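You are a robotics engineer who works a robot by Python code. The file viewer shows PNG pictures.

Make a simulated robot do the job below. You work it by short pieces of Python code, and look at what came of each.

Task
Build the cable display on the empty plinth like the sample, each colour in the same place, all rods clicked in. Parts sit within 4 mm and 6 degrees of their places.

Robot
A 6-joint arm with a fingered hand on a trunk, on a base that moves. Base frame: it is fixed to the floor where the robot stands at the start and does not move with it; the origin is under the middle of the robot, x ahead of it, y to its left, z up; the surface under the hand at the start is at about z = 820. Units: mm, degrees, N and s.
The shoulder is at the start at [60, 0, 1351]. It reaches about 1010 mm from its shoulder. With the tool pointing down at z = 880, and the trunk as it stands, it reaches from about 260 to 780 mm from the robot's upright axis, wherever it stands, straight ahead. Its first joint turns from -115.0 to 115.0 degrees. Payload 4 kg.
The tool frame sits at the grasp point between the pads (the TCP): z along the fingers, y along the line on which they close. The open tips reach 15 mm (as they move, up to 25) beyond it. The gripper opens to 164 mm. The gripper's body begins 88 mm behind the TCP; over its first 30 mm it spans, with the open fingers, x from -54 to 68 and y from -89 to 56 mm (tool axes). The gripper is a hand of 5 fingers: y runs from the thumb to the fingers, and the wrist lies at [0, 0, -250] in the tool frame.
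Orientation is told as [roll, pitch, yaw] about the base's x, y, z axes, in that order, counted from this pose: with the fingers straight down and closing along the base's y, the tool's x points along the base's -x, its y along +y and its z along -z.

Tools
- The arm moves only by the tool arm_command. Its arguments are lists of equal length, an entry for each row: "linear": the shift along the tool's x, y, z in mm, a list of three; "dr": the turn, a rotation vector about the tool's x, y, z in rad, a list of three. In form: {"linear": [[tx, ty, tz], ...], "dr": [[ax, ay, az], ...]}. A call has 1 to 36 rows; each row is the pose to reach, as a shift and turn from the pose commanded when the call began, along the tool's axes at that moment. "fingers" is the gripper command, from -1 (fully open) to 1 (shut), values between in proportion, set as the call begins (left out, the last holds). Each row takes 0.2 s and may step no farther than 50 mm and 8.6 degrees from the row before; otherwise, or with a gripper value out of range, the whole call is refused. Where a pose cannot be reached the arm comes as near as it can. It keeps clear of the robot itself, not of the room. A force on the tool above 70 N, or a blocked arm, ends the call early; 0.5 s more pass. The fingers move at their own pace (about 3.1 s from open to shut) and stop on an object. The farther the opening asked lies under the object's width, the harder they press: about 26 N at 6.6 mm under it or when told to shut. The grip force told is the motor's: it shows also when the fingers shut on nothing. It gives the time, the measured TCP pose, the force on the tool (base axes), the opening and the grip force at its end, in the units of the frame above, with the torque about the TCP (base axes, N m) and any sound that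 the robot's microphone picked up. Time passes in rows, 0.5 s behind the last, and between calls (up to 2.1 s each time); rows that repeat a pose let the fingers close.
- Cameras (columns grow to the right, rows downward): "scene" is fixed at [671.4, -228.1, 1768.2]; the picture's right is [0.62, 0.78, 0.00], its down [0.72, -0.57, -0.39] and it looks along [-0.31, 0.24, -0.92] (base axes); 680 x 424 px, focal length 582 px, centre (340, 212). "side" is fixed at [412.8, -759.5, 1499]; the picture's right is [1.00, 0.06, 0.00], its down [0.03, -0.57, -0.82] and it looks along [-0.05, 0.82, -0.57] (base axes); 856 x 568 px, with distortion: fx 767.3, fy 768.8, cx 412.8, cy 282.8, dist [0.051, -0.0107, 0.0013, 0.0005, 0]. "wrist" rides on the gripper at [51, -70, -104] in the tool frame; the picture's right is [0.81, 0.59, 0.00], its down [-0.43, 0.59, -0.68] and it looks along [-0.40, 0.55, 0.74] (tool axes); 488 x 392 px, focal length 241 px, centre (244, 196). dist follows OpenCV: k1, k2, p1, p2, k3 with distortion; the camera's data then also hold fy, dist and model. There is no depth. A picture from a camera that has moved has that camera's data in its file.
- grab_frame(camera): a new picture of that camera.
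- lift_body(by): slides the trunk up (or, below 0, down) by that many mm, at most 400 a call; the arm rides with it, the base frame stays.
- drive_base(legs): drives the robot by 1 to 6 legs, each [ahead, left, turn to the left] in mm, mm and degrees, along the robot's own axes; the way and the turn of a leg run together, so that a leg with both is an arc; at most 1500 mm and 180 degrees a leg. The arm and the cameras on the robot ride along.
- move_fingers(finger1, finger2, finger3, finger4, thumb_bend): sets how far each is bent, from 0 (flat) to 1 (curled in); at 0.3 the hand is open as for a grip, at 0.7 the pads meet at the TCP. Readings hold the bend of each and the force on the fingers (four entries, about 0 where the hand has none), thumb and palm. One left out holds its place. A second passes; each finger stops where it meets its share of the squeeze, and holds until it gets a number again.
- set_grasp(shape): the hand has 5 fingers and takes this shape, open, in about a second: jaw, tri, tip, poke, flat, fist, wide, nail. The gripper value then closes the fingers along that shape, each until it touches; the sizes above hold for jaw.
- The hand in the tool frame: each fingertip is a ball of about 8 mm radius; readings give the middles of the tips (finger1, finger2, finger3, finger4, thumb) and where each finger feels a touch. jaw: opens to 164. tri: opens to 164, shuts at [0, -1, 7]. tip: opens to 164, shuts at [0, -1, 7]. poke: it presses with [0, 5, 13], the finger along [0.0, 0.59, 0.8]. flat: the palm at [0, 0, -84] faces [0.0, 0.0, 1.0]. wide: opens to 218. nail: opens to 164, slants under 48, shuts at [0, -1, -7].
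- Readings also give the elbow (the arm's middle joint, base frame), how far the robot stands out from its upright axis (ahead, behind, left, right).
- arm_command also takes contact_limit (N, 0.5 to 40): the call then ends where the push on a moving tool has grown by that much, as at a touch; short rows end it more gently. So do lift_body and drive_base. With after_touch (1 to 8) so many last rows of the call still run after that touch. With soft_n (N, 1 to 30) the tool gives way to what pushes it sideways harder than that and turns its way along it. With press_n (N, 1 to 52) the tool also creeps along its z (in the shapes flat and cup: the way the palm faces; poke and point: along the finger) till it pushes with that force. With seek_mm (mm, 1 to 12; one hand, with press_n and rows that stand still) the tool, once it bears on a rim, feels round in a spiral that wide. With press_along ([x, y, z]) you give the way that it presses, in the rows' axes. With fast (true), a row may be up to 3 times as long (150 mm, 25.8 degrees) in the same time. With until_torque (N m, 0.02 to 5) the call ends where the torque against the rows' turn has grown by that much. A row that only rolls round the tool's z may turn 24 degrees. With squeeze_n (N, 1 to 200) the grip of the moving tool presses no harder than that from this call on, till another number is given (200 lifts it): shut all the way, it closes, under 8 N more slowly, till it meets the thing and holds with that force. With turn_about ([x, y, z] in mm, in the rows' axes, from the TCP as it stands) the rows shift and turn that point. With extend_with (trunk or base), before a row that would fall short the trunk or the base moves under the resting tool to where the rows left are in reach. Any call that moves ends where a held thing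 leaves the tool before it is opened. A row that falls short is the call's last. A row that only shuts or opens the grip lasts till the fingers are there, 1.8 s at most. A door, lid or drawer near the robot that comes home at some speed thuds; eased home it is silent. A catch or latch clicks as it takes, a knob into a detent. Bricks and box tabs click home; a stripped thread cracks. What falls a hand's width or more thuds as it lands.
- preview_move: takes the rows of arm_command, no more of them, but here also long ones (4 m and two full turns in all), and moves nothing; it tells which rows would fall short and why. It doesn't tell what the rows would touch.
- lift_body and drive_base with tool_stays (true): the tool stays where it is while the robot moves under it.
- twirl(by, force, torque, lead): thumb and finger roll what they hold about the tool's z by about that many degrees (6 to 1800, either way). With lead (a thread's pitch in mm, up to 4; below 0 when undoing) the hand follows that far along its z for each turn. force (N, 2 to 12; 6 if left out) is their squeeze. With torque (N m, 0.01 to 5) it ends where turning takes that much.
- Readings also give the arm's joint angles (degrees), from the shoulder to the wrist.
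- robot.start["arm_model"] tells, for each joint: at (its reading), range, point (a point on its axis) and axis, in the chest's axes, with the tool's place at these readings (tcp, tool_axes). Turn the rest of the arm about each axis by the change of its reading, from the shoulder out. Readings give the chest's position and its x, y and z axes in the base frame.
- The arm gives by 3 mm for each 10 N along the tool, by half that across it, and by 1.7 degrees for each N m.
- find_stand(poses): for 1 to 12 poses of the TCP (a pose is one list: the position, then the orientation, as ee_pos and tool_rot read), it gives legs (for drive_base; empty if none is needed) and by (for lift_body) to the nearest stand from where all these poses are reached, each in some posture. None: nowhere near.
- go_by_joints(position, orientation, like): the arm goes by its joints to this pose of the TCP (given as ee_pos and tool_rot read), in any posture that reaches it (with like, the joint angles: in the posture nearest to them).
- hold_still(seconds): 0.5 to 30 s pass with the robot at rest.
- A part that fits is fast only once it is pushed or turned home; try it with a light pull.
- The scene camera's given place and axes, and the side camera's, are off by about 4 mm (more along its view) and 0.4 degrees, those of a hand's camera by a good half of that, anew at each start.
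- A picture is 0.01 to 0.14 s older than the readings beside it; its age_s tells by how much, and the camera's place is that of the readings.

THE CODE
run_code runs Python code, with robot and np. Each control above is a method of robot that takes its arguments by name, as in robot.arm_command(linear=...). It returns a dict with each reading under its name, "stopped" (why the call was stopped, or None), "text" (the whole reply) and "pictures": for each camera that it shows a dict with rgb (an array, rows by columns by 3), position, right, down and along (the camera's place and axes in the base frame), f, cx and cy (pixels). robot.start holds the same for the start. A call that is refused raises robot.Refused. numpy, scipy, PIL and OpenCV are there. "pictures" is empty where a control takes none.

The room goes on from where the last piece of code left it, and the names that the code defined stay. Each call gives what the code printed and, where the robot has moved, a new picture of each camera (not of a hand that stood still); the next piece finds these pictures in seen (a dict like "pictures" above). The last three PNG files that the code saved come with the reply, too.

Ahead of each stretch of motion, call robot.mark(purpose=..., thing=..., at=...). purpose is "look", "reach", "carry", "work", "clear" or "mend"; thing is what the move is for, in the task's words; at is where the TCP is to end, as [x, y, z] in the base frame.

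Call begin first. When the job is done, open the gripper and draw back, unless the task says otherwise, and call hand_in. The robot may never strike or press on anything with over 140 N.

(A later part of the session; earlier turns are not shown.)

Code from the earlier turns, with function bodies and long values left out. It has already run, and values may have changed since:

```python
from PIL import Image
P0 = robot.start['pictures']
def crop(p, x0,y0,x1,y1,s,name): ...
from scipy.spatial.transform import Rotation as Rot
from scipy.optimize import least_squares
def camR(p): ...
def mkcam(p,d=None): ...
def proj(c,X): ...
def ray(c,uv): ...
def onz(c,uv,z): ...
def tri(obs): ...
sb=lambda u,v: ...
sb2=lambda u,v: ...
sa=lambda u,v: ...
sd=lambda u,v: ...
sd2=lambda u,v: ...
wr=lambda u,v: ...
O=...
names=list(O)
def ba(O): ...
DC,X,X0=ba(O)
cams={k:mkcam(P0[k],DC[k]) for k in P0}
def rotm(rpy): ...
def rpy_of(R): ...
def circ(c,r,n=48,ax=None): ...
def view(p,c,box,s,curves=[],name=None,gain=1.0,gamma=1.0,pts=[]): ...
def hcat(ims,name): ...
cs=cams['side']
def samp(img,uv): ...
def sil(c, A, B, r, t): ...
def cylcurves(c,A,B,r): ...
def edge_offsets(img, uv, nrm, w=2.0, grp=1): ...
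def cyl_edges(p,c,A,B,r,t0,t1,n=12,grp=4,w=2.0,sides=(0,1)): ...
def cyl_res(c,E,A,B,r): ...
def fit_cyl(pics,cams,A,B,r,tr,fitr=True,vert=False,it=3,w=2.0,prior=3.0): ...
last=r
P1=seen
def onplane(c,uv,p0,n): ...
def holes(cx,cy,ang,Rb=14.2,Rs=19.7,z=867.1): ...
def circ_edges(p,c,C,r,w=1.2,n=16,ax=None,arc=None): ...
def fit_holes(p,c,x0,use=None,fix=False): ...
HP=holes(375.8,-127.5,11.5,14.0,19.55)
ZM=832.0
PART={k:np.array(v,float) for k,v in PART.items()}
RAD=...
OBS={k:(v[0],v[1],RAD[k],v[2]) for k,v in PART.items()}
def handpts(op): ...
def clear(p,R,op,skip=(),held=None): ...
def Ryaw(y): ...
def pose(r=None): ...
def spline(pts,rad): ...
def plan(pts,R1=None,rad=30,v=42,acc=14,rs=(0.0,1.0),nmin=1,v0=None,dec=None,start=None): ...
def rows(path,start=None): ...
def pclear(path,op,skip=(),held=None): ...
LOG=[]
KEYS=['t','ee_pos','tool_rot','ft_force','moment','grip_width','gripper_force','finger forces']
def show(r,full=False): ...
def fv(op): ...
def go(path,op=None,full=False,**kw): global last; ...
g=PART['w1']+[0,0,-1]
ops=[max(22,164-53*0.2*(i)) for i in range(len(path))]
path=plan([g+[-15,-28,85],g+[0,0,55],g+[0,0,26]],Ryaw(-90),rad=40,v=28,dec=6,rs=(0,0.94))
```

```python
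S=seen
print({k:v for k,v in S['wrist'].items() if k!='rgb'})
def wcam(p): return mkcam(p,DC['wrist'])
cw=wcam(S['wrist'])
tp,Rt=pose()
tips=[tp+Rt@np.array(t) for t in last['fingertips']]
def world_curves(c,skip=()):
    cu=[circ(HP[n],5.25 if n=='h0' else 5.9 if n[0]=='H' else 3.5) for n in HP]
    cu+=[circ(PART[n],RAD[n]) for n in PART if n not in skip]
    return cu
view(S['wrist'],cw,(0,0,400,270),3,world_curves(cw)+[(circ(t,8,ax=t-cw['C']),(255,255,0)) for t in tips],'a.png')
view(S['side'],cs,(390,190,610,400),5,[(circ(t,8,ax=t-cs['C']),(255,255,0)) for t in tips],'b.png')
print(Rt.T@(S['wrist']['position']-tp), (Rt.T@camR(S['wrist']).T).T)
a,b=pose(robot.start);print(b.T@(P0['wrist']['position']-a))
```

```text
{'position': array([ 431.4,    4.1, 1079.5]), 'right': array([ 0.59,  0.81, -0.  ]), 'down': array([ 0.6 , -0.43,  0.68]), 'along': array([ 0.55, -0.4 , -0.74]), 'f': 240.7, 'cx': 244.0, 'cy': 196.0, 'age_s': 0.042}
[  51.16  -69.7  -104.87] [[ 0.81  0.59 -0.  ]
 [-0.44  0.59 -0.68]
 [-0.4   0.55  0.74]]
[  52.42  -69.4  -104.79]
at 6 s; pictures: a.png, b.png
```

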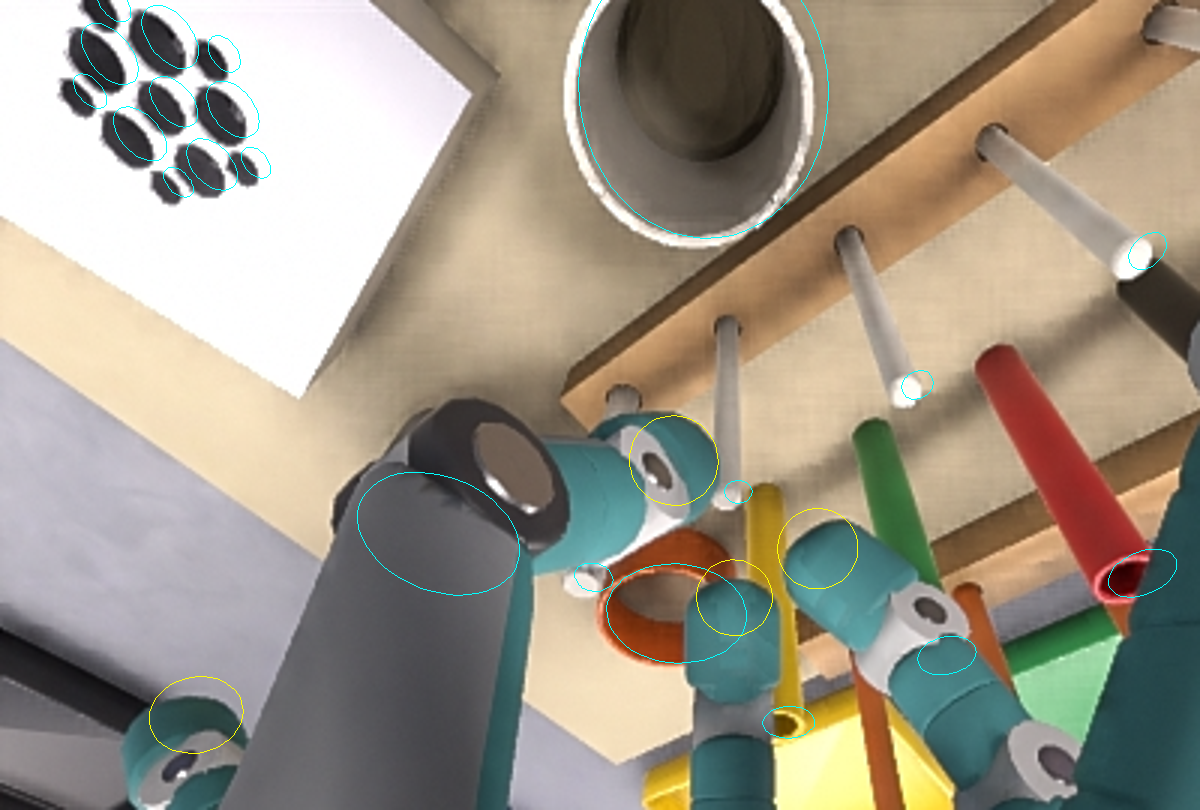

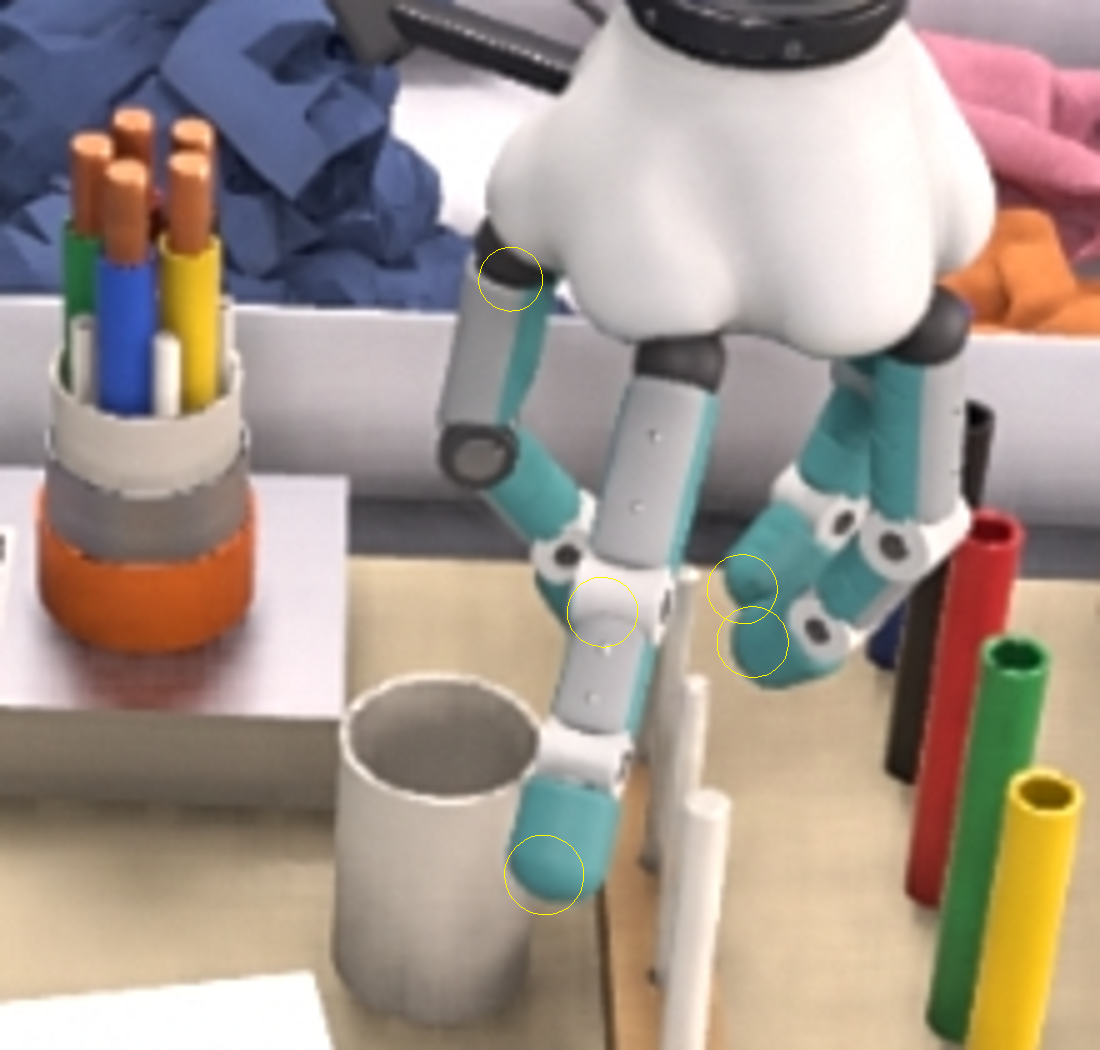

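```python
W1=S['wrist']
hcat([view(W1,cw,(10,0,110,140),6),view(W1,cw,(180,90,260,210),7)],'a.png')
hcat([view(W1,cw,(270,30,400,210),5),view(W1,cw,(240,210,330,340),6)],'b.png')
def blob_center(p,c,C,r,uv0,w=1.5,arc=None):
    # image centre of a horizontal circle of radius r near uv0
    C=onz(c,uv0,C[2]); rr=r
    for _ in range(4):
        e,uv,nn,wt=circ_edges(p,c,C,rr,w=w,arc=arc); C0=C.copy(); r0=rr
        s=least_squares(lambda x:np.r_[np.sum((proj(c,C0+[x[0],x[1],0]+(r0+x[2])*e)-uv)*nn,1)*np.minimum(1,wt/60)/0.2,(r0+x[2]-r)/0.5],np.zeros(3),loss='cauchy')
        C=C0+[s.x[0],s.x[1],0]; rr=r0+s.x[2]; w=max(0.8,w*0.7)
    return proj(c,C),rr
HR=lambda n:5.25 if n=='h0' else 5.9 if n[0]=='H' else 3.5
for n in HP:
    uv0=proj(cw,HP[n])+[-3.6,1.8]
    print(n,uv0,blob_center(W1,cw,HP[n],HR(n),uv0))
```

```text
h0 [54.42 35.87] (array([53.95, 36.6 ]), np.float64(5.315788282433637))
H1 [33.11 20.08] (array([32.52, 20.85]), np.float64(5.893424839569385))
h1 [34.24  2.66] (array([33.55,  3.64]), np.float64(3.578353952348812))
H2 [53.22 14.38] (array([52.66, 15.5 ]), np.float64(5.979540254987235))
h2 [71.18 19.86] (array([70.55, 20.71]), np.float64(3.628686085806584))
H3 [74.15 38.44] (array([73.71, 39.27]), np.float64(5.9549920924370925))
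h3 [81.76 56.13] (array([81.09, 56.64]), np.float64(3.738706127428464))
H4 [67.17 56.83] (array([66.74, 57.51]), np.float64(5.973451093759754))
h4 [55.92 62.63] (array([55.51, 63.19]), np.float64(3.5539999933903816))
H5 [43.16 46.63] (array([42.73, 47.49]), np.float64(5.836743848686271))
h5 [26.48 32.23] (array([26.  , 33.25]), np.float64(3.6387809731331746))
at 6 s; pictures: a.png, b.png
```

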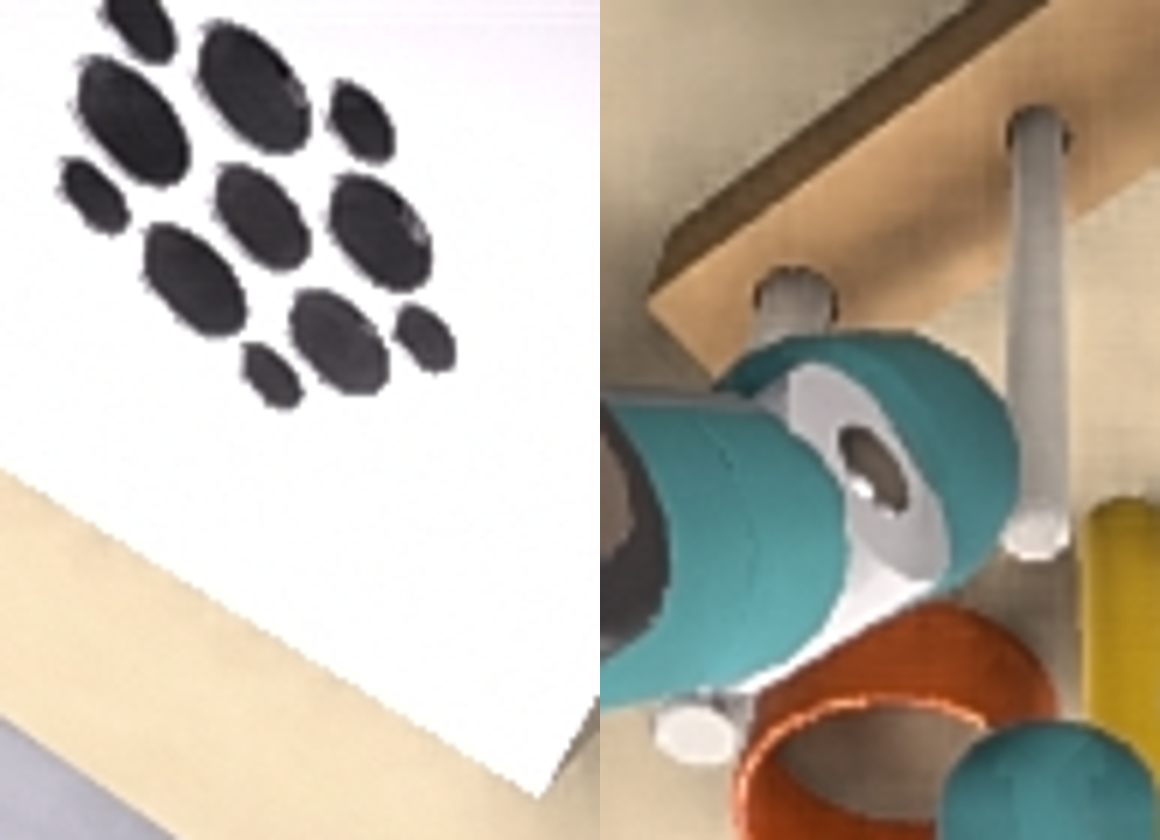

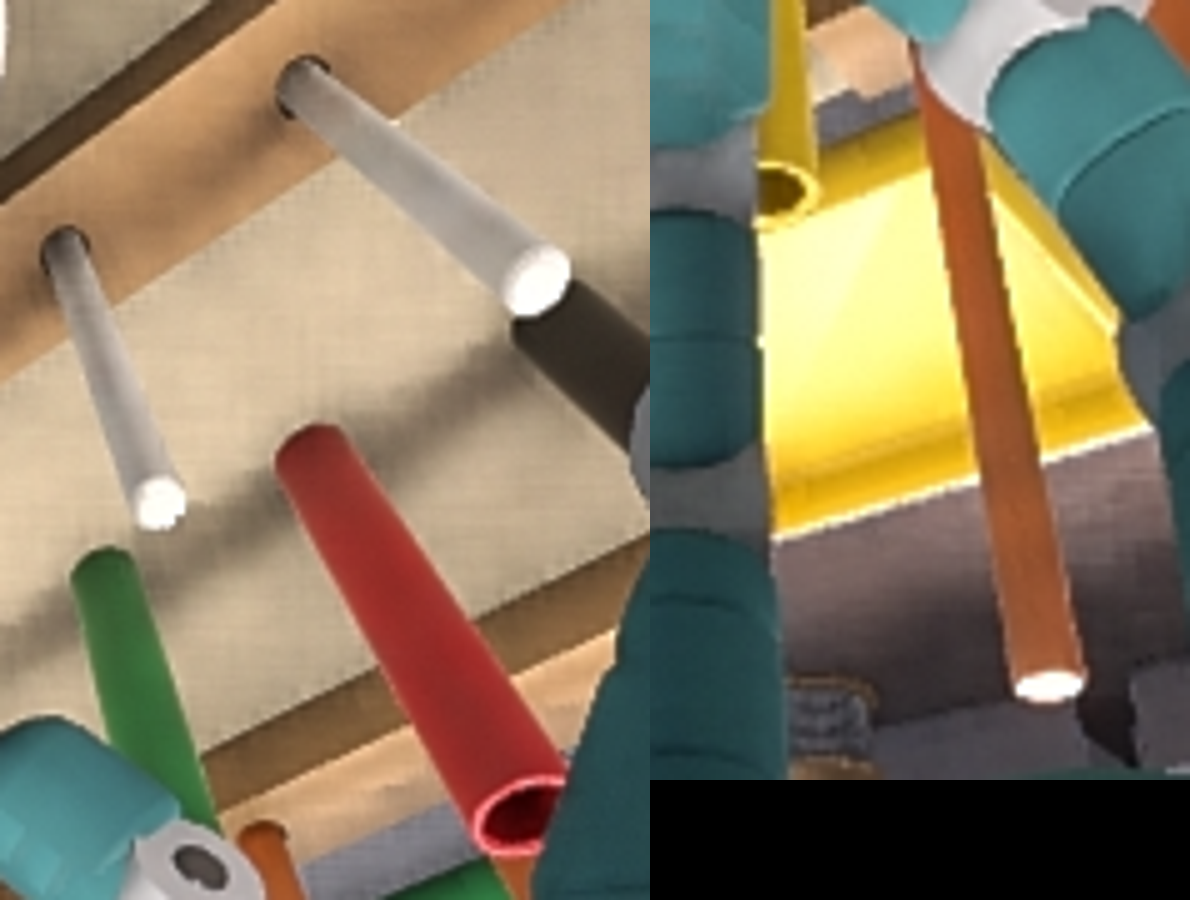

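```python
IM={'scene':P0['scene'],'side':P0['side'],'wrist':P0['wrist'],'W1':W1}
for n in HP:
    for k in ('scene','side','wrist'):
        O[n][k]=tuple(blob_center(P0[k],cams[k],HP[n],HR(n),proj(cams[k],HP[n]),w=0.9)[0])
    O[n]['W1']=tuple(blob_center(W1,cw,HP[n],HR(n),proj(cw,HP[n])+[-4.1,2.6])[0])
for n,uv in dict(w1=(242.4,166.0),w0=(193.6,195.1),C=(99.7,133.0),B=(157.3,31),rw1=(186.9,132.7),w2=(302,130.4),w3=(377.4,86.2),yellow=(261.7,242),c1=(306.5,324.2)).items(): O[n]['W1']=uv
uv,rr=blob_center(W1,cw,PART['Rw'],25.2,proj(cw,PART['Rw'])+[-4.5,3],w=1.2,arc=(-2.6,1.5)); print(uv,rr); O['Rw']['W1']=tuple(uv)
def ba2(O,IM):
    ks=list(IM); wk=[k for k in ks if k not in('scene','side')]
    X0=np.array([X[n] for n in names]); nk=len(ks)
    def cams_of(x):
        m=x[:6]; o={}
        for i,k in enumerate(ks): o[k]=mkcam(IM[k],x[6+6*i:12+6*i]+(m if k in wk else 0))
        return o
    def res(x):
        r=list(x[:6]/np.array([1.5,1.5,2,.2,.2,.2]))
        for i,k in enumerate(ks): r+=list(x[6+6*i:12+6*i]/np.array([.7,.7,.7,.12,.12,.12] if k in wk else [3,3,5,.35,.35,.35]))
        cm=cams_of(x); XX=x[6+6*nk:].reshape(-1,3)
        for n,Xn in zip(names,XX):
            for k,uv in O[n].items():
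                e=(proj(cm[k],Xn)-uv)/(0.15 if n in HP else 0.35); r+=list(e/(1+(e/2)**2)**0.25)
        return np.array(r)
    s=least_squares(res,np.r_[np.zeros(6+6*nk),X0.ravel()])
    return s.x[:6],{k:s.x[6+6*i:12+6*i] for i,k in enumerate(ks)},cams_of(s.x),dict(zip(names,s.x[6+6*nk:].reshape(-1,3)))
MW,DD,cm,X2=ba2(O,IM)
print(MW,DD)
for n in names: print(n,X2[n],X2[n]-X[n],[np.round(proj(cm[k],X2[n])-uv,1).tolist() for k,uv in O[n].items()])
print(cm['W1']['C'],cm['wrist']['C'])
```

```text
[229.68  38.84] 25.444036996974017
[-0.36 -0.54 -0.3   0.05  0.06  0.13] {'scene': array([-0.69, -0.9 ,  1.71, -0.66,  0.11, -0.26]), 'side': array([-0.56, -1.99,  2.14, -0.11,  0.11, -0.18]), 'wrist': array([-0.16, -0.04, -0.11,  0.03,  0.04,  0.06]), 'W1': array([ 0.08, -0.08,  0.07, -0.01, -0.02, -0.01])}
A [310.71 -86.08 869.38] [-0.15 -2.02  2.49] [[-0.0, 0.0], [0.0, 0.1], [0.1, 0.1]]
B [417.73 -64.69 869.94] [-0.46 -1.9   1.75] [[0.2, 0.1], [-0.0, -0.0], [-0.1, -0.0]]
C [ 439.59 -172.15  870.46] [-1.34 -2.63  3.74] [[-0.8, -0.2], [-0.1, 0.1], [0.2, -0.0]]
D [ 332.25 -193.29  869.32] [-0.3  -1.55  2.69] [[-0.1, -1.0], [-0.0, 0.4], [-0.2, 0.8]]
h0 [ 375.26 -129.3   869.39] [-0.32 -1.86  2.22] [[0.0, -0.1], [0.0, 0.0], [-0.0, 0.0], [-0.0, 0.0]]
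H1 [ 361.66 -131.98  869.45] [-0.13 -1.65  2.33] [[0.0, -0.1], [0.0, 0.1], [0.1, 0.0], [0.0, 0.0]]
H2 [ 368.51 -117.25  869.38] [-0.13 -1.94  2.2 ] [[0.0, 0.1], [0.0, 0.0], [-0.1, 0.1], [-0.0, -0.0]]
H3 [ 384.73 -119.11  869.42] [-0.23 -2.03  2.37] [[0.1, 0.0], [-0.0, -0.0], [0.1, -0.0], [-0.0, 0.0]]
H4 [ 387.93 -135.13  869.51] [-0.56 -1.68  1.75] [[-0.0, 0.1], [-0.0, -0.1], [0.0, -0.1], [0.0, 0.0]]
H5 [ 373.76 -143.17  869.51] [-0.38 -1.3   2.07] [[-0.0, 0.1], [-0.0, -0.1], [-0.0, -0.0], [0.0, -0.0]]
h1 [ 357.74 -121.33  869.62] [ 0.17 -2.2   2.79] [[0.0, 0.0], [0.1, 0.1], [-0.0, 0.1], [-0.1, -0.1]]
h2 [ 377.61 -110.04  869.59] [-0.36 -2.11  2.53] [[-0.0, -0.1], [-0.1, -0.1], [0.1, -0.1], [0.0, 0.1]]
h3 [ 394.2  -125.47  869.69] [-0.5  -1.75  2.22] [[0.1, 0.0], [-0.2, -0.0], [0.1, -0.0], [0.0, 0.1]]
h4 [ 384.78 -146.17  869.6 ] [-0.46 -1.44  2.22] [[0.0, 0.1], [0.0, -0.0], [0.1, 0.0], [-0.0, -0.0]]
h5 [ 362.28 -143.6   869.58] [-0.15 -1.76  2.76] [[-0.1, 0.0], [0.0, -0.1], [-0.1, -0.1], [0.0, -0.0]]
w0 [503.87 -94.12 950.85] [-0.96 -2.57  2.62] [[-0.3, 0.8], [-0.0, -0.3], [-0.1, 0.1], [0.0, -0.2]]
w1 [504.08 -50.73 950.56] [-0.84 -1.88  1.67] [[0.2, 0.0], [0.0, -0.1], [-0.1, -0.0], [-0.1, -0.0]]
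w2 [504.11  -7.82 950.51] [-0.89 -2.13  1.67] [[0.1, -0.0], [-0.1, -0.2], [-0.2, -0.2], [-0.0, -0.0]]
w3 [504.46  34.56 950.7 ] [-1.07 -2.55  1.58] [[-0.2, -0.1], [0.0, 0.1], [0.1, -0.3], [0.1, 0.1]]
w4 [504.69  76.31 951.75] [-0.9  -2.65  1.68] [[-0.1, -0.2], [0.2, -0.0], [0.0, -0.1]]
w5 [504.68 119.85 951.01] [-0.87 -2.87  1.69] [[-0.1, -0.1], [0.2, -0.1], [0.1, -0.3]]
yellow [579.13 -85.07 950.84] [-0.87 -1.16  1.29] [[0.7, -0.1], [0.1, 0.0], [-0.1, 0.3], [-0.4, -0.1]]
green [578.91 -36.69 951.5 ] [-1.28 -2.17  1.71] [[0.0, 0.0], [-0.0, -0.0]]
red [578.99  13.2  951.6 ] [-1.25 -2.38  1.65] [[0.1, 0.2], [-0.1, -0.1]]
black [579.2   62.57 951.27] [-1.23 -2.59  1.61] [[0.1, 0.3], [-0.2, -0.0], [0.0, 0.1]]
blue [579.18 111.87 951.88] [-1.19 -2.85  1.58] [[-0.0, 0.1], [0.0, 0.1], [0.3, 0.1]]
c1 [653.14 -87.03 996.93] [-1.67 -2.08  1.42] [[-0.1, 0.0], [-0.2, 0.0], [-0.3, -0.2], [0.2, 0.1]]
c2 [653.48 -37.26 996.74] [-1.55 -2.13  1.38] [[0.1, 0.2], [-0.2, -0.1], [-0.1, -0.0]]
c3 [653.47  12.65 996.44] [-1.53 -2.35  1.35] [[-0.0, -0.1], [0.1, 0.0], [0.0, 0.0]]
c4 [653.7   62.01 996.84] [-1.5  -2.53  1.23] [[-0.0, -0.1], [0.1, 0.0]]
c5 [653.86 111.92 996.34] [-1.47 -2.74  1.18] [[0.0, 0.0], [-0.0, -0.0]]
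Rw [448.47 -19.82 907.68] [-0.74 -2.59  2.36] [[-0.1, 0.1], [-0.0, 0.2], [0.2, 0.5], [0.1, -0.0]]
Rg [ 497.74 -173.18  884.09] [-1.07 -1.66  2.29] [[-0.1, 0.1], [0.0, 0.1], [0.4, 0.3]]
Ro [ 590.29 -145.19  863.42] [-1.5  -1.82  2.22] [[-0.1, -0.6], [0.3, 0.1], [0.0, -0.0]]
Sg [ 356.64   88.18 1009.27] [-0.09 -2.67  1.74] [[-0.1, -0.2], [0.1, 0.1]]
Sr [ 366.23  101.47 1009.37] [-0.13 -2.73  1.71] [[0.0, 0.0], [-0.0, -0.0]]
Sk [ 381.84   95.85 1009.46] [-0.21 -2.71  1.69] [[-0.0, -0.1], [0.1, 0.0]]
Sy [ 381.53   79.75 1009.31] [-0.22 -2.63  1.7 ] [[-0.0, -0.1], [0.1, 0.0]]
Sb [ 365.87   75.24 1008.94] [-0.15 -2.61  1.74] [[-0.0, -0.1], [0.1, 0.0]]
SB [425.11 142.01 871.44] [-0.58 -3.03  2.17] [[0.1, 0.3], [-0.2, -0.1]]
SC [424.87  33.85 869.56] [-0.63 -2.55  2.22] [[0.0, -0.1], [-0.1, 0.2], [-0.2, 0.3]]
rw1 [ 491.08 -110.85  859.06] [-1.19 -1.68  2.02] [[-0.1, -0.6], [0.4, 0.2], [0.3, -0.0], [-0.0, 0.1]]
rw2 [ 516.48 -110.72  859.14] [-1.15 -1.96  2.31] [[0.0, -0.1], [0.0, 0.1], [-0.1, 0.1]]
rc1 [ 638.94 -113.1   861.03] [-1.7  -1.96  2.14] [[-0.1, -0.9], [0.3, -0.1], [-0.2, -0.4]]
rc2 [ 666.43 -111.53  859.86] [-1.75 -1.98  2.03] [[0.2, 0.0], [-0.3, 0.2], [-0.4, 1.0]]
mat1 [ 250.57 -262.95  832.15] [ 0.05 -1.3   3.18] [[-0.1, -0.5], [0.0, 0.1], [-0.2, 0.0]]
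[ 430.74    4.23 1079.25] [ 290.51 -420.27 1208.41]
at 6 s; pictures: none, as the robot has not moved
```

```python
X=X2; cams['scene']=cm['scene']; cams['side']=cm['side']; cs=cams['side']; cc=cams['scene']; DC['wrist']=MW
ZP=869.5; ZM=834.3
Hm=np.array([X[n] for n in HP])
s=least_squares(lambda x:(np.array(list(holes(*x,z=ZP).values()))-np.array([X[n] for n in holes(*x)]))[:,:2].ravel(),[375,-129,11.5,14,19.5]); print(s.x,np.abs(s.fun).max())
HX=s.x; HP=holes(*HX,z=ZP)
for n in PART:
    PART[n]=X[n].copy(); OBS[n]=(X[n][0],X[n][1],RAD[n],X[n][2])
OBS['sample']=(370.4,88.1,23,1010); OBS['sample2']=(370.4,88.1,30,944); OBS['splinth']=(370.4,88.1,70,870); OBS['plinth']=(HX[0],HX[1],70,ZP)
g=PART['w1']+[0,0,-1.2]
robot.mark(purpose="reach",thing="thin white rod",at=g.round(1).tolist())
path=plan([g+[0,0,12],g],Ryaw(-90),rad=10,v=10,acc=8)
r=go(path)
Wa=r['pictures']
r=go([pose()],op=0,full=True)
```

```text
[ 375.31 -129.32   11.4    13.89   19.33] 0.08844126789239226
t 6.6 | ee_pos [508.5, -51.8, 949.1] | tool_rot [-0.2, -0.1, -89.8] | ft_force [-0.1, 0.1, 0.2] | moment [0.0, 0.01, 0.03] | grip_width 21.7 | gripper_force 0.1 | finger forces [0.0, 0.0, 0.1, 0.1, 0.0, 0.0]  
   >> joints allow a turn about the tool's z of: [180.0, -160.0]
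t: 7.9
ee_pos: [508.4, -51.8, 949.2]
tool_rot: [-0.2, -0.1, -89.8]
ft_force: [0.0, 0.7, 0.4]
mean force: [-0.03, 0.16, 0.19]
moment: [0.04, -0.02, 0.04]
grip_width: 1.6
gripper_force: 18.5
shape: tri
bend: [0.09, 0.69, 0.71, 0.08, 0.69]
finger forces: [0.0, 12.2, 7.2, 0.0, 16.2, 0.0]
fingertips: [[108.8, -34.7, -6.5], [4.7, 8.2, 7.7], [-3.7, 3.3, 6.3], [-109.0, -36.4, -6.9], [-0.4, -8.5, 6.1]]
touch: [-, [4.5, 3.3, 6.9], [1.4, 1.1, 6.8], -, [2.8, -3.2, 6.4]]
joint angles: [6.8, 45.7, 0.0, 115.0, 0.1, 19.4, -7.0]
elbow: [337.3, -30.5, 1569.4]
joints allow a turn about the tool's z of: [180.0, -160.0]
trunk travel left (down, up): [-879.0, 111.0]
robot x, y, heading: [-1.6, -0.3, -0.3]
stands out: [564.0, 310.0, 308.0, 308.0]
chest position: [3.0, 0.5, 1351.0]
chest axes: [[1.0, 0.0, -0.0017], [0.0, 1.0, -0.0006], [0.0017, 0.0006, 1.0]]
at 8 s; pictures: scene, wrist, side
```

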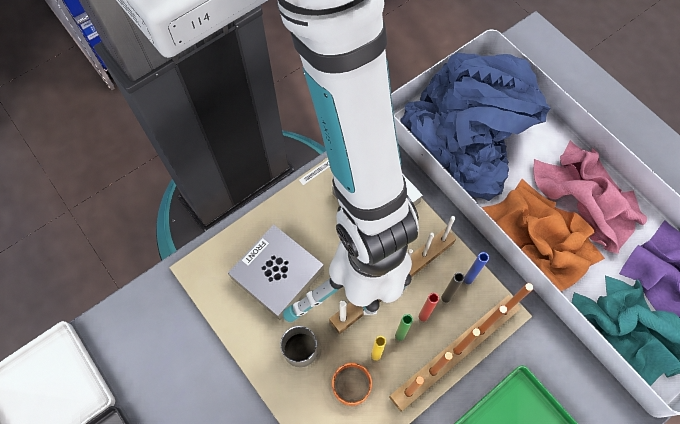

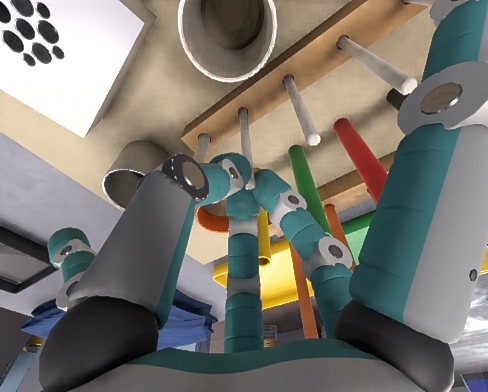

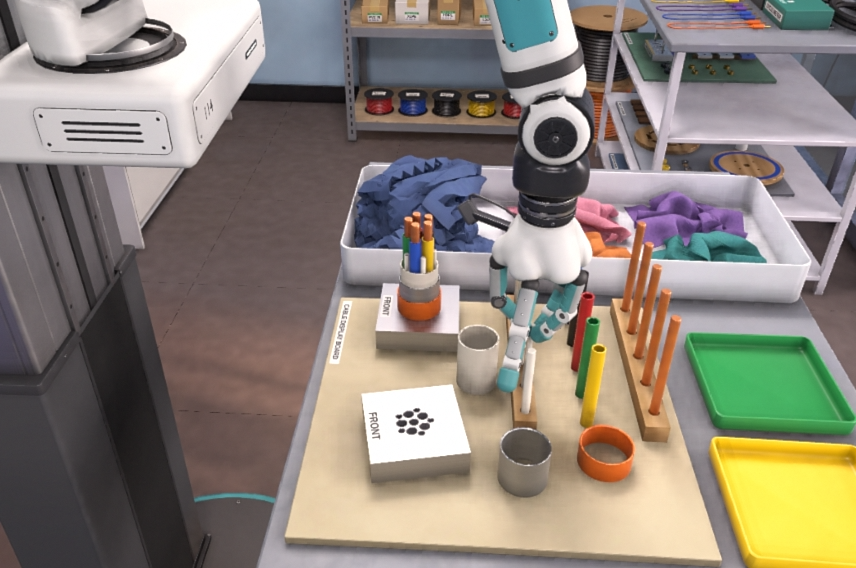

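```python
S=seen
tp,Rt=pose()
def axis_curve(p): 
    Rc=camR(p); Rt_=Rc.T@np.linalg.inv(RCT.T); t=np.array(p['position'])-Rt_@CT
    return t,Rt_
RCT=np.array([[0.809,0.588,0],[-0.433,0.595,-0.677],[-0.398,0.548,0.736]]); 
print((pose(robot.start)[1].T@camR(P0['wrist']).T).T.round(4).tolist(),(Rt.T@camR(S['wrist']).T).T.round(4).tolist())
U,_,Vt=np.linalg.svd(RCT); RCT=U@Vt; CT=np.array([51.,-70,-104.5])
ims=[]
for p in (Wa['wrist'],S['wrist']):
    c=wcam(p); t,R_=axis_curve(p); print(p['position'],t,rpy_of(R_))
    ims.append(view(p,c,(200,90,300,230),6,[np.array([t+R_@[0,0,-1],t+R_@[0,0,90]]),(circ(PART['w1'],3),(255,0,0)),(circ(PART['w2'],3),(255,0,0))]))
hcat(ims,'a.png')
for r in LOG: print(r['joint angles'],r['ee_pos'],r['chest position'])
```

```text
[[0.8096, 0.5869, -0.0035], [-0.4341, 0.5948, -0.6766], [-0.395, 0.5493, 0.7364]] [[0.8071, 0.5905, -0.0013], [-0.4355, 0.5938, -0.6766], [-0.3988, 0.5466, 0.7363]]
Traceback (most recent call last):
  File "code15", line 11, in <module>
    for p in (Wa['wrist'],S['wrist']):
              ~~^^^^^^^^^
KeyError: 'wrist'
at 8 s; pictures: none, as the robot has not moved
```

```python
print(Wa.keys())
ims=[]
for p in (W1,S['wrist']):
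    c=wcam(p); t,R_=axis_curve(p); print(p['position'],t,rpy_of(R_))
    ims.append(view(p,c,(200,90,300,230),6,[np.array([t+R_@[0,0,-1],t+R_@[0,0,90]]),(circ(PART['w1'],3),(255,0,0)),(circ(PART['w2'],3),(255,0,0))]))
hcat(ims,'a.png')
for r in LOG: print(r['joint angles'],r['ee_pos'],r['chest position'])
AM=robot.start['arm_model']
def fk(q):
    p=np.array(AM['tcp'],float); R=np.array(AM['tool_axes'],float).T
    for i in range(6,-1,-1):
        if i==2: continue
        a=np.array(AM['axis'][i]); a=a/np.linalg.norm(a); Rr=Rot.from_rotvec(a*np.radians(q[i]-AM['at'][i])).as_matrix(); o=np.array(AM['point'][i])
        p=o+Rr@(p-o); R=Rr@R
    return p,R
for r in [robot.start]+LOG:
    p,R=fk(r['joint angles']); print(p+[0,0,1350.6],rpy_of(R),r['ee_pos'],r['tool_rot'])
```

```text
dict_keys([])
[ 431.4    4.1 1079.5] [501.21 -46.87 974.86] [ -0.1    0.02 -90.  ]
[ 437.9   -2.1 1054.8] [507.57 -53.13 950.09] [ -0.19  -0.03 -89.97]
[6.3, 41.5, 0.0, 117.6, 0.1, 21.0, -6.4] [501.1, -47.0, 974.6] [2.8, 0.6, 1351.0]
[6.8, 45.7, 0.0, 115.0, 0.1, 19.4, -6.9] [508.5, -51.8, 949.1] [3.0, 0.5, 1351.0]
[6.8, 45.7, 0.0, 115.0, 0.1, 19.4, -7.0] [508.4, -51.8, 949.2] [3.0, 0.5, 1351.0]
[ 340.69 -348.25 1105.15] [-0.02 -0.04 -0.  ] [343.1, -350.0, 1103.8] [0.0, -0.1, 0.0]
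[499.65 -48.1  975.92] [ -0.06   0.02 -90.  ] [501.1, -47.0, 974.6] [-0.1, -0.1, -89.8]
[505.7  -52.74 951.13] [ -0.06   0.02 -90.  ] [508.5, -51.8, 949.1] [-0.2, -0.1, -89.8]
[505.7  -52.74 951.13] [ -0.06   0.02 -89.9 ] [508.4, -51.8, 949.2] [-0.2, -0.1, -89.8]
at 8 s; pictures: a.png
```

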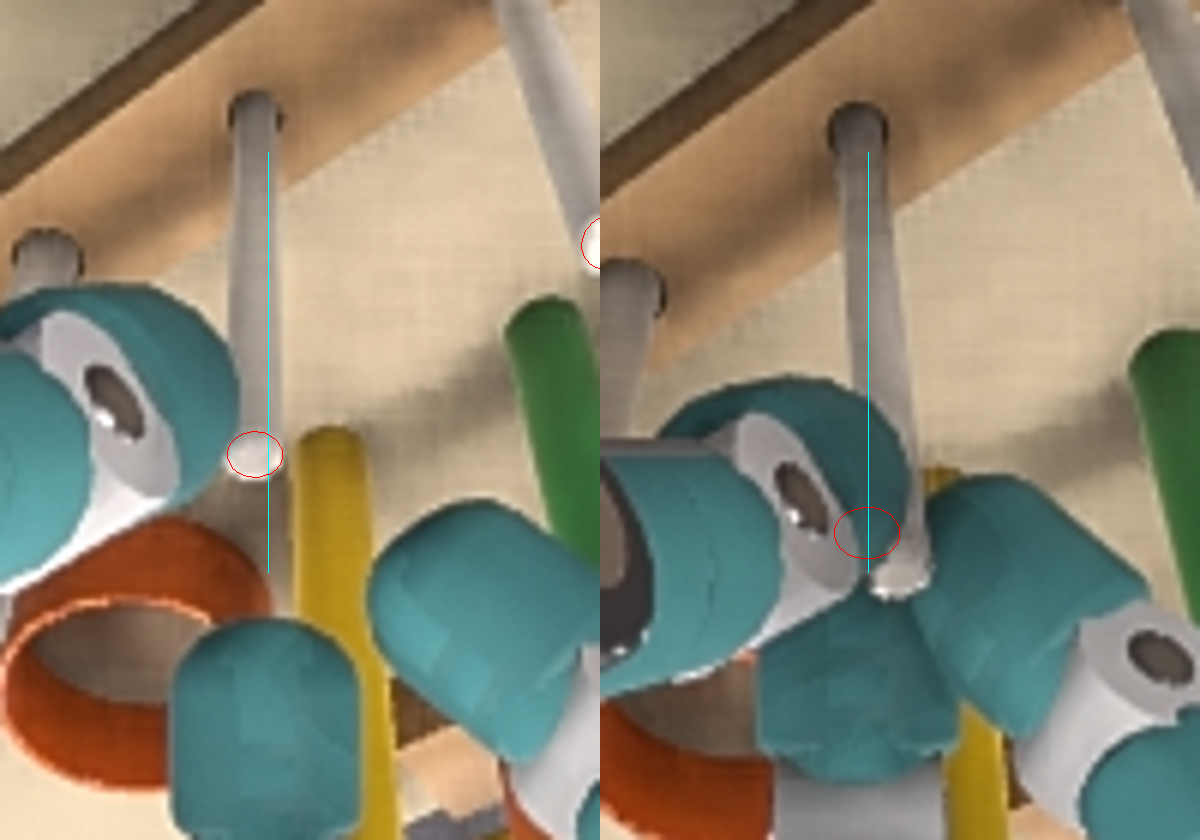

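```python
robot.mark(purpose="mend",thing="thin white rod",at=g.round(1).tolist())
p,R=pose()
d=np.array([-3.6,2.0,-0.5])
r=go([(p,R),(p+d*0.5,R),(p+d,R)],op=16)
print(r['fingertips'],r['joint angles'],fk(r['joint angles'])[0]+[0,0,1350.6])
def grab(ks=('wrist','side','scene')):
    return {k:robot.grab_frame(camera=k)['pictures'][k] for k in ks}
rr=robot.grab_frame(camera='wrist'); print(rr['text'],rr.keys())
pw=rr['pictures']['wrist']; c=wcam(pw); t,R_=axis_curve(pw); print(t)
view(pw,c,(170,80,340,230),6,[np.array([t+R_@[0,0,-1],t+R_@[0,0,90]]),(circ(PART['w1'],3),(255,0,0)),(circ(PART['w2'],3),(255,0,0))],'a.png')
```

```text
t 9.6 | ee_pos [503.9, -49.9, 948.4] | tool_rot [-0.2, -0.1, -89.8] | ft_force [1.0, 0.1, 0.3] | moment [-0.02, -0.02, -0.02] | grip_width 15.8 | gripper_force 0.0 | finger forces [0.0, 0.0, 0.0, 0.0, 0.0, 0.0]  
   >> joints allow a turn about the tool's z of: [180.0, -160.0]
[[112.9, -37.3, -11.4], [8.9, 13.5, 7.5], [-9.1, 12.8, 5.9], [-110.8, -36.0, -8.8], [-0.4, -15.5, 6.6]] [6.6, 45.5, 0.0, 115.7, 0.1, 18.8, -6.7] [502.35 -50.77 950.63]
taken dict_keys(['stopped', 'text', 'taken', 'pictures'])
[503.02 -50.68 949.  ]
at 10 s; pictures: scene, wrist, side, a.png
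```

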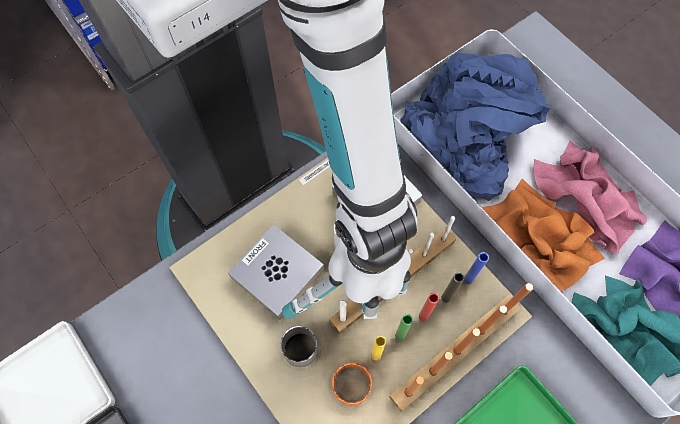

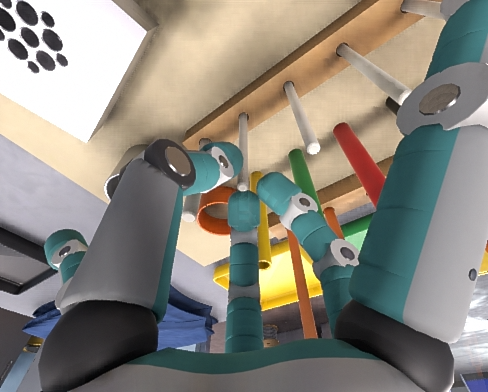

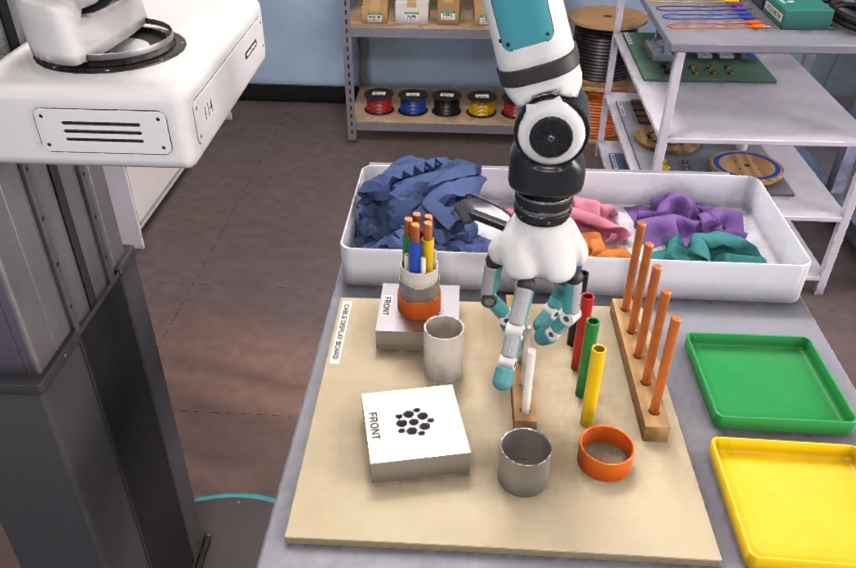

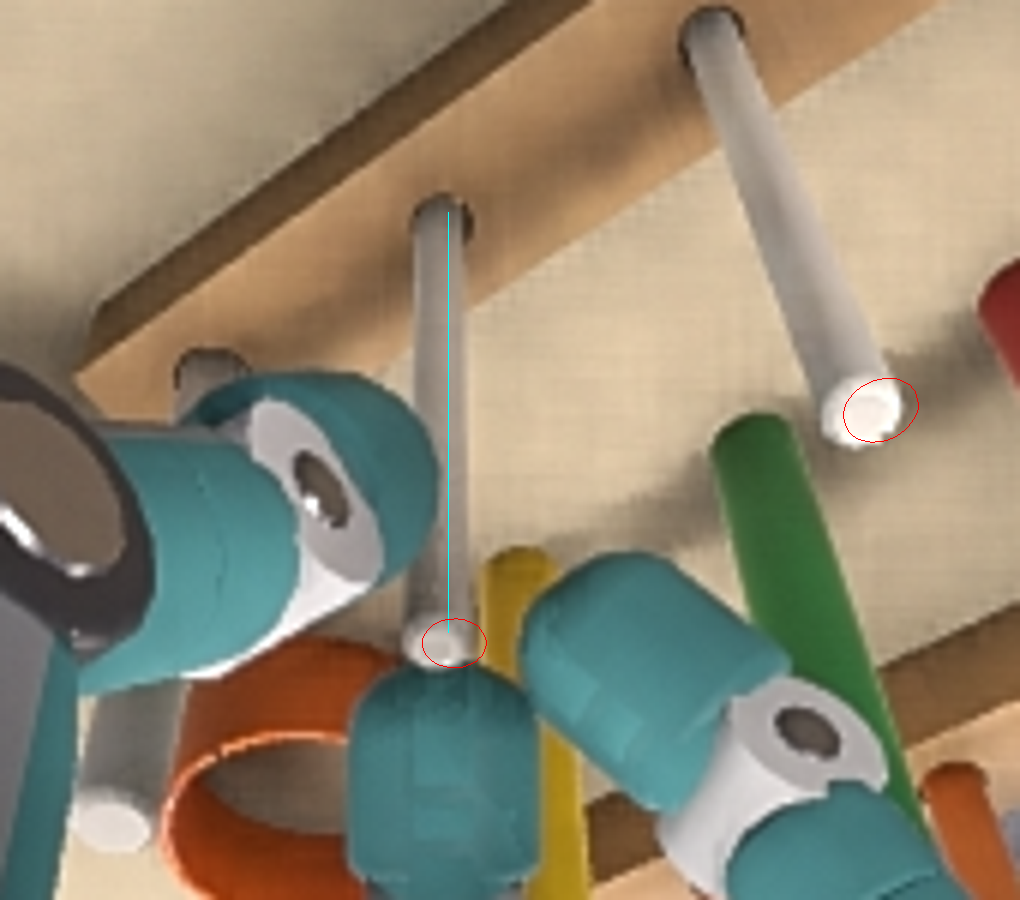

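```python
S=seen
for k in ('side','scene'):
    a=S[k]['rgb'].astype(float); b=P1[k]['rgb'].astype(float)
    d=np.clip(np.abs(a-b).max(-1)*3,0,255).astype(np.uint8)
    Image.fromarray(d).save('d_%s.png'%k)
uv,rr_=blob_center(S['side'],cs,np.array([0,0,907.6]),25.2,(443,326),w=2.0); print(uv,rr_,onz(cs,uv,907.6))
q=onz(cs,uv,907.6)
view(S['side'],cs,(370,270,560,420),6,cylcurves(cs,q,[q[0],q[1],ZM],25.2),'a.png')
```

```text
[443.36 326.58] 24.1233917301607 [405.   -0.8 907.6]
at 10 s; pictures: d_side.png, d_scene.png, a.png
```

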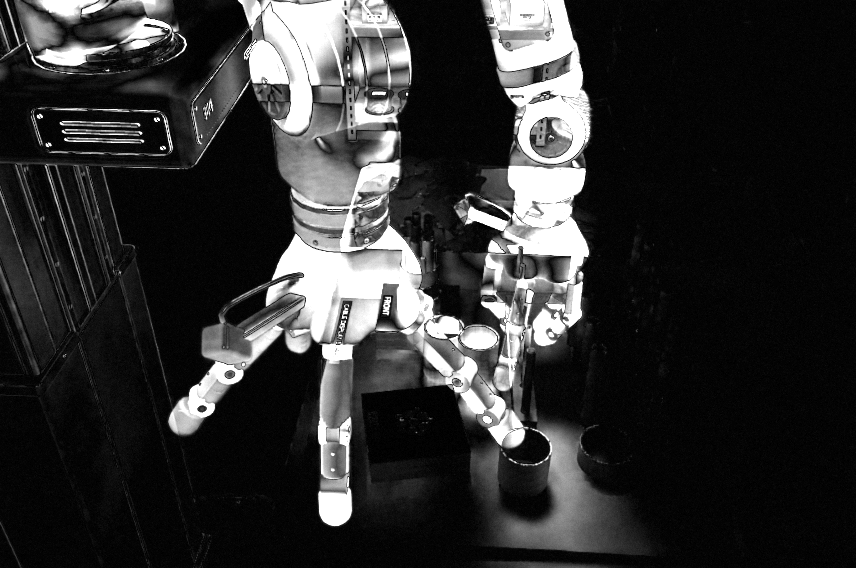

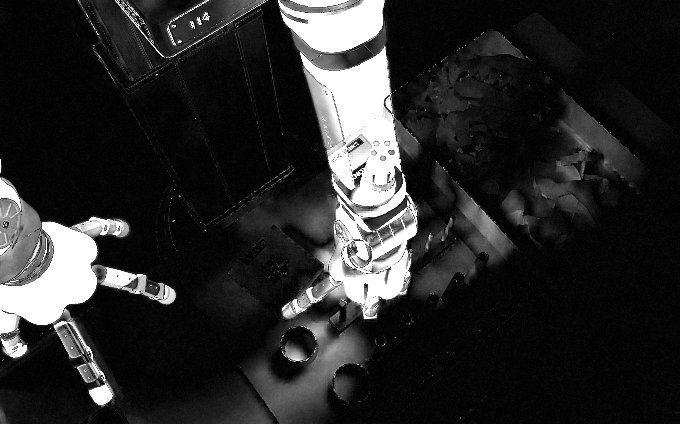

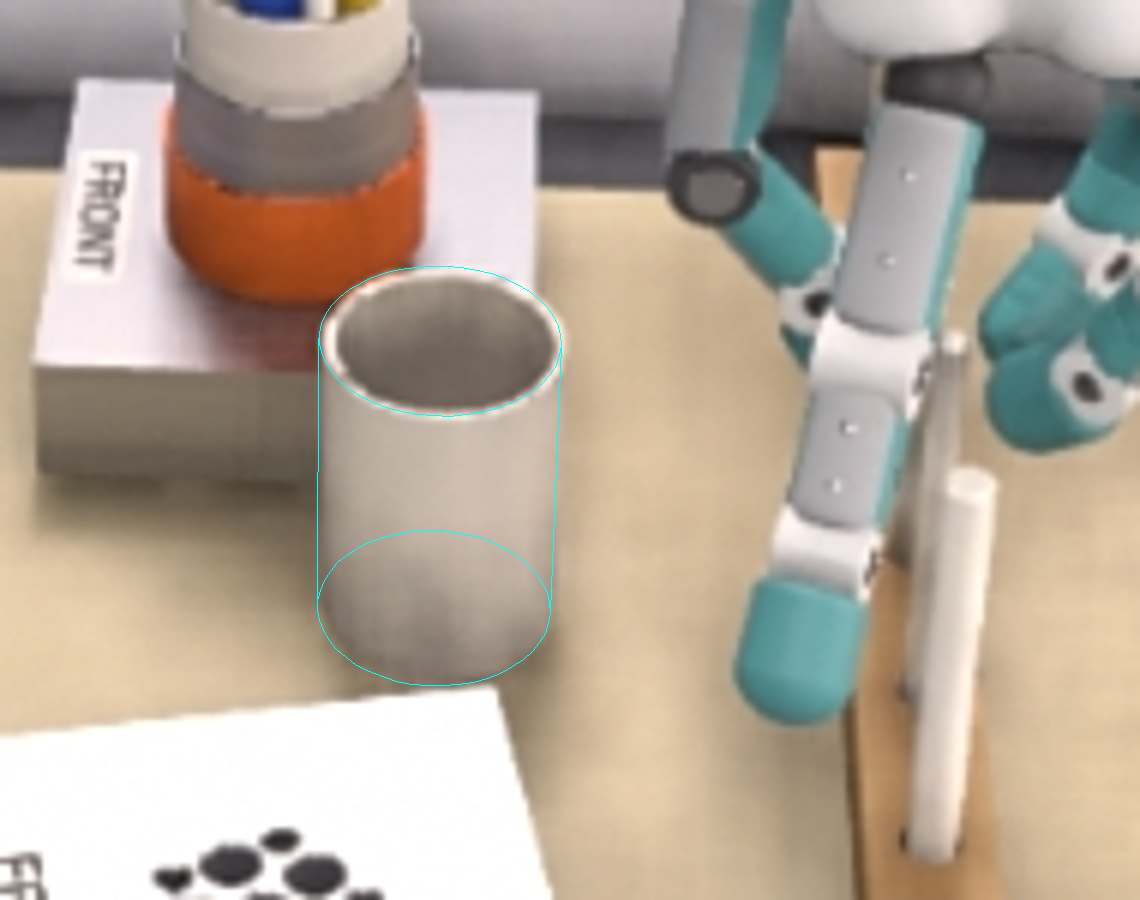

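```python
PART['Rw']=q.copy(); OBS['Rw']=(q[0],q[1],25.2,q[2])
robot.mark(purpose="reach",thing="thin white rod",at=g.round(1).tolist())
r=go([pose()],op=0)
print(r['fingertips'],r.get('touch'))
pw=grab(('wrist',))['wrist']; c=wcam(pw); t,R_=axis_curve(pw); print(t)
view(pw,c,(170,80,340,230),6,[np.array([t+R_@[0,0,-1],t+R_@[0,0,90]])],'a.png')
```

```text
t 11.0 | ee_pos [504.1, -50.0, 948.4] | tool_rot [-0.2, -0.1, -89.8] | ft_force [0.3, 0.0, 0.0] | moment [0.0, -0.02, -0.01] | grip_width 1.4 | gripper_force 26.1 | finger forces [0.0, 10.5, 12.9, 0.1, 19.0, 0.0]  
   >> mean force: [-0.2, 0.08, 0.44]
   >> touch: [-, [0.0, 1.6, 6.5], [-3.9, 2.6, 5.5], -, [-1.1, -3.1, 6.2]]
   >> joints allow a turn about the tool's z of: [180.0, -160.0]
[[109.5, -35.3, -7.6], [4.2, 5.5, 6.8], [-6.7, 7.2, 5.8], [-107.2, -34.6, -6.0], [0.3, -8.0, 5.4]] [None, [0.0, 1.6, 6.5], [-3.9, 2.6, 5.5], None, [-1.1, -3.1, 6.2]]
[503.1  -50.68 948.89]
at 11 s; pictures: scene, wrist, side, a.png
```

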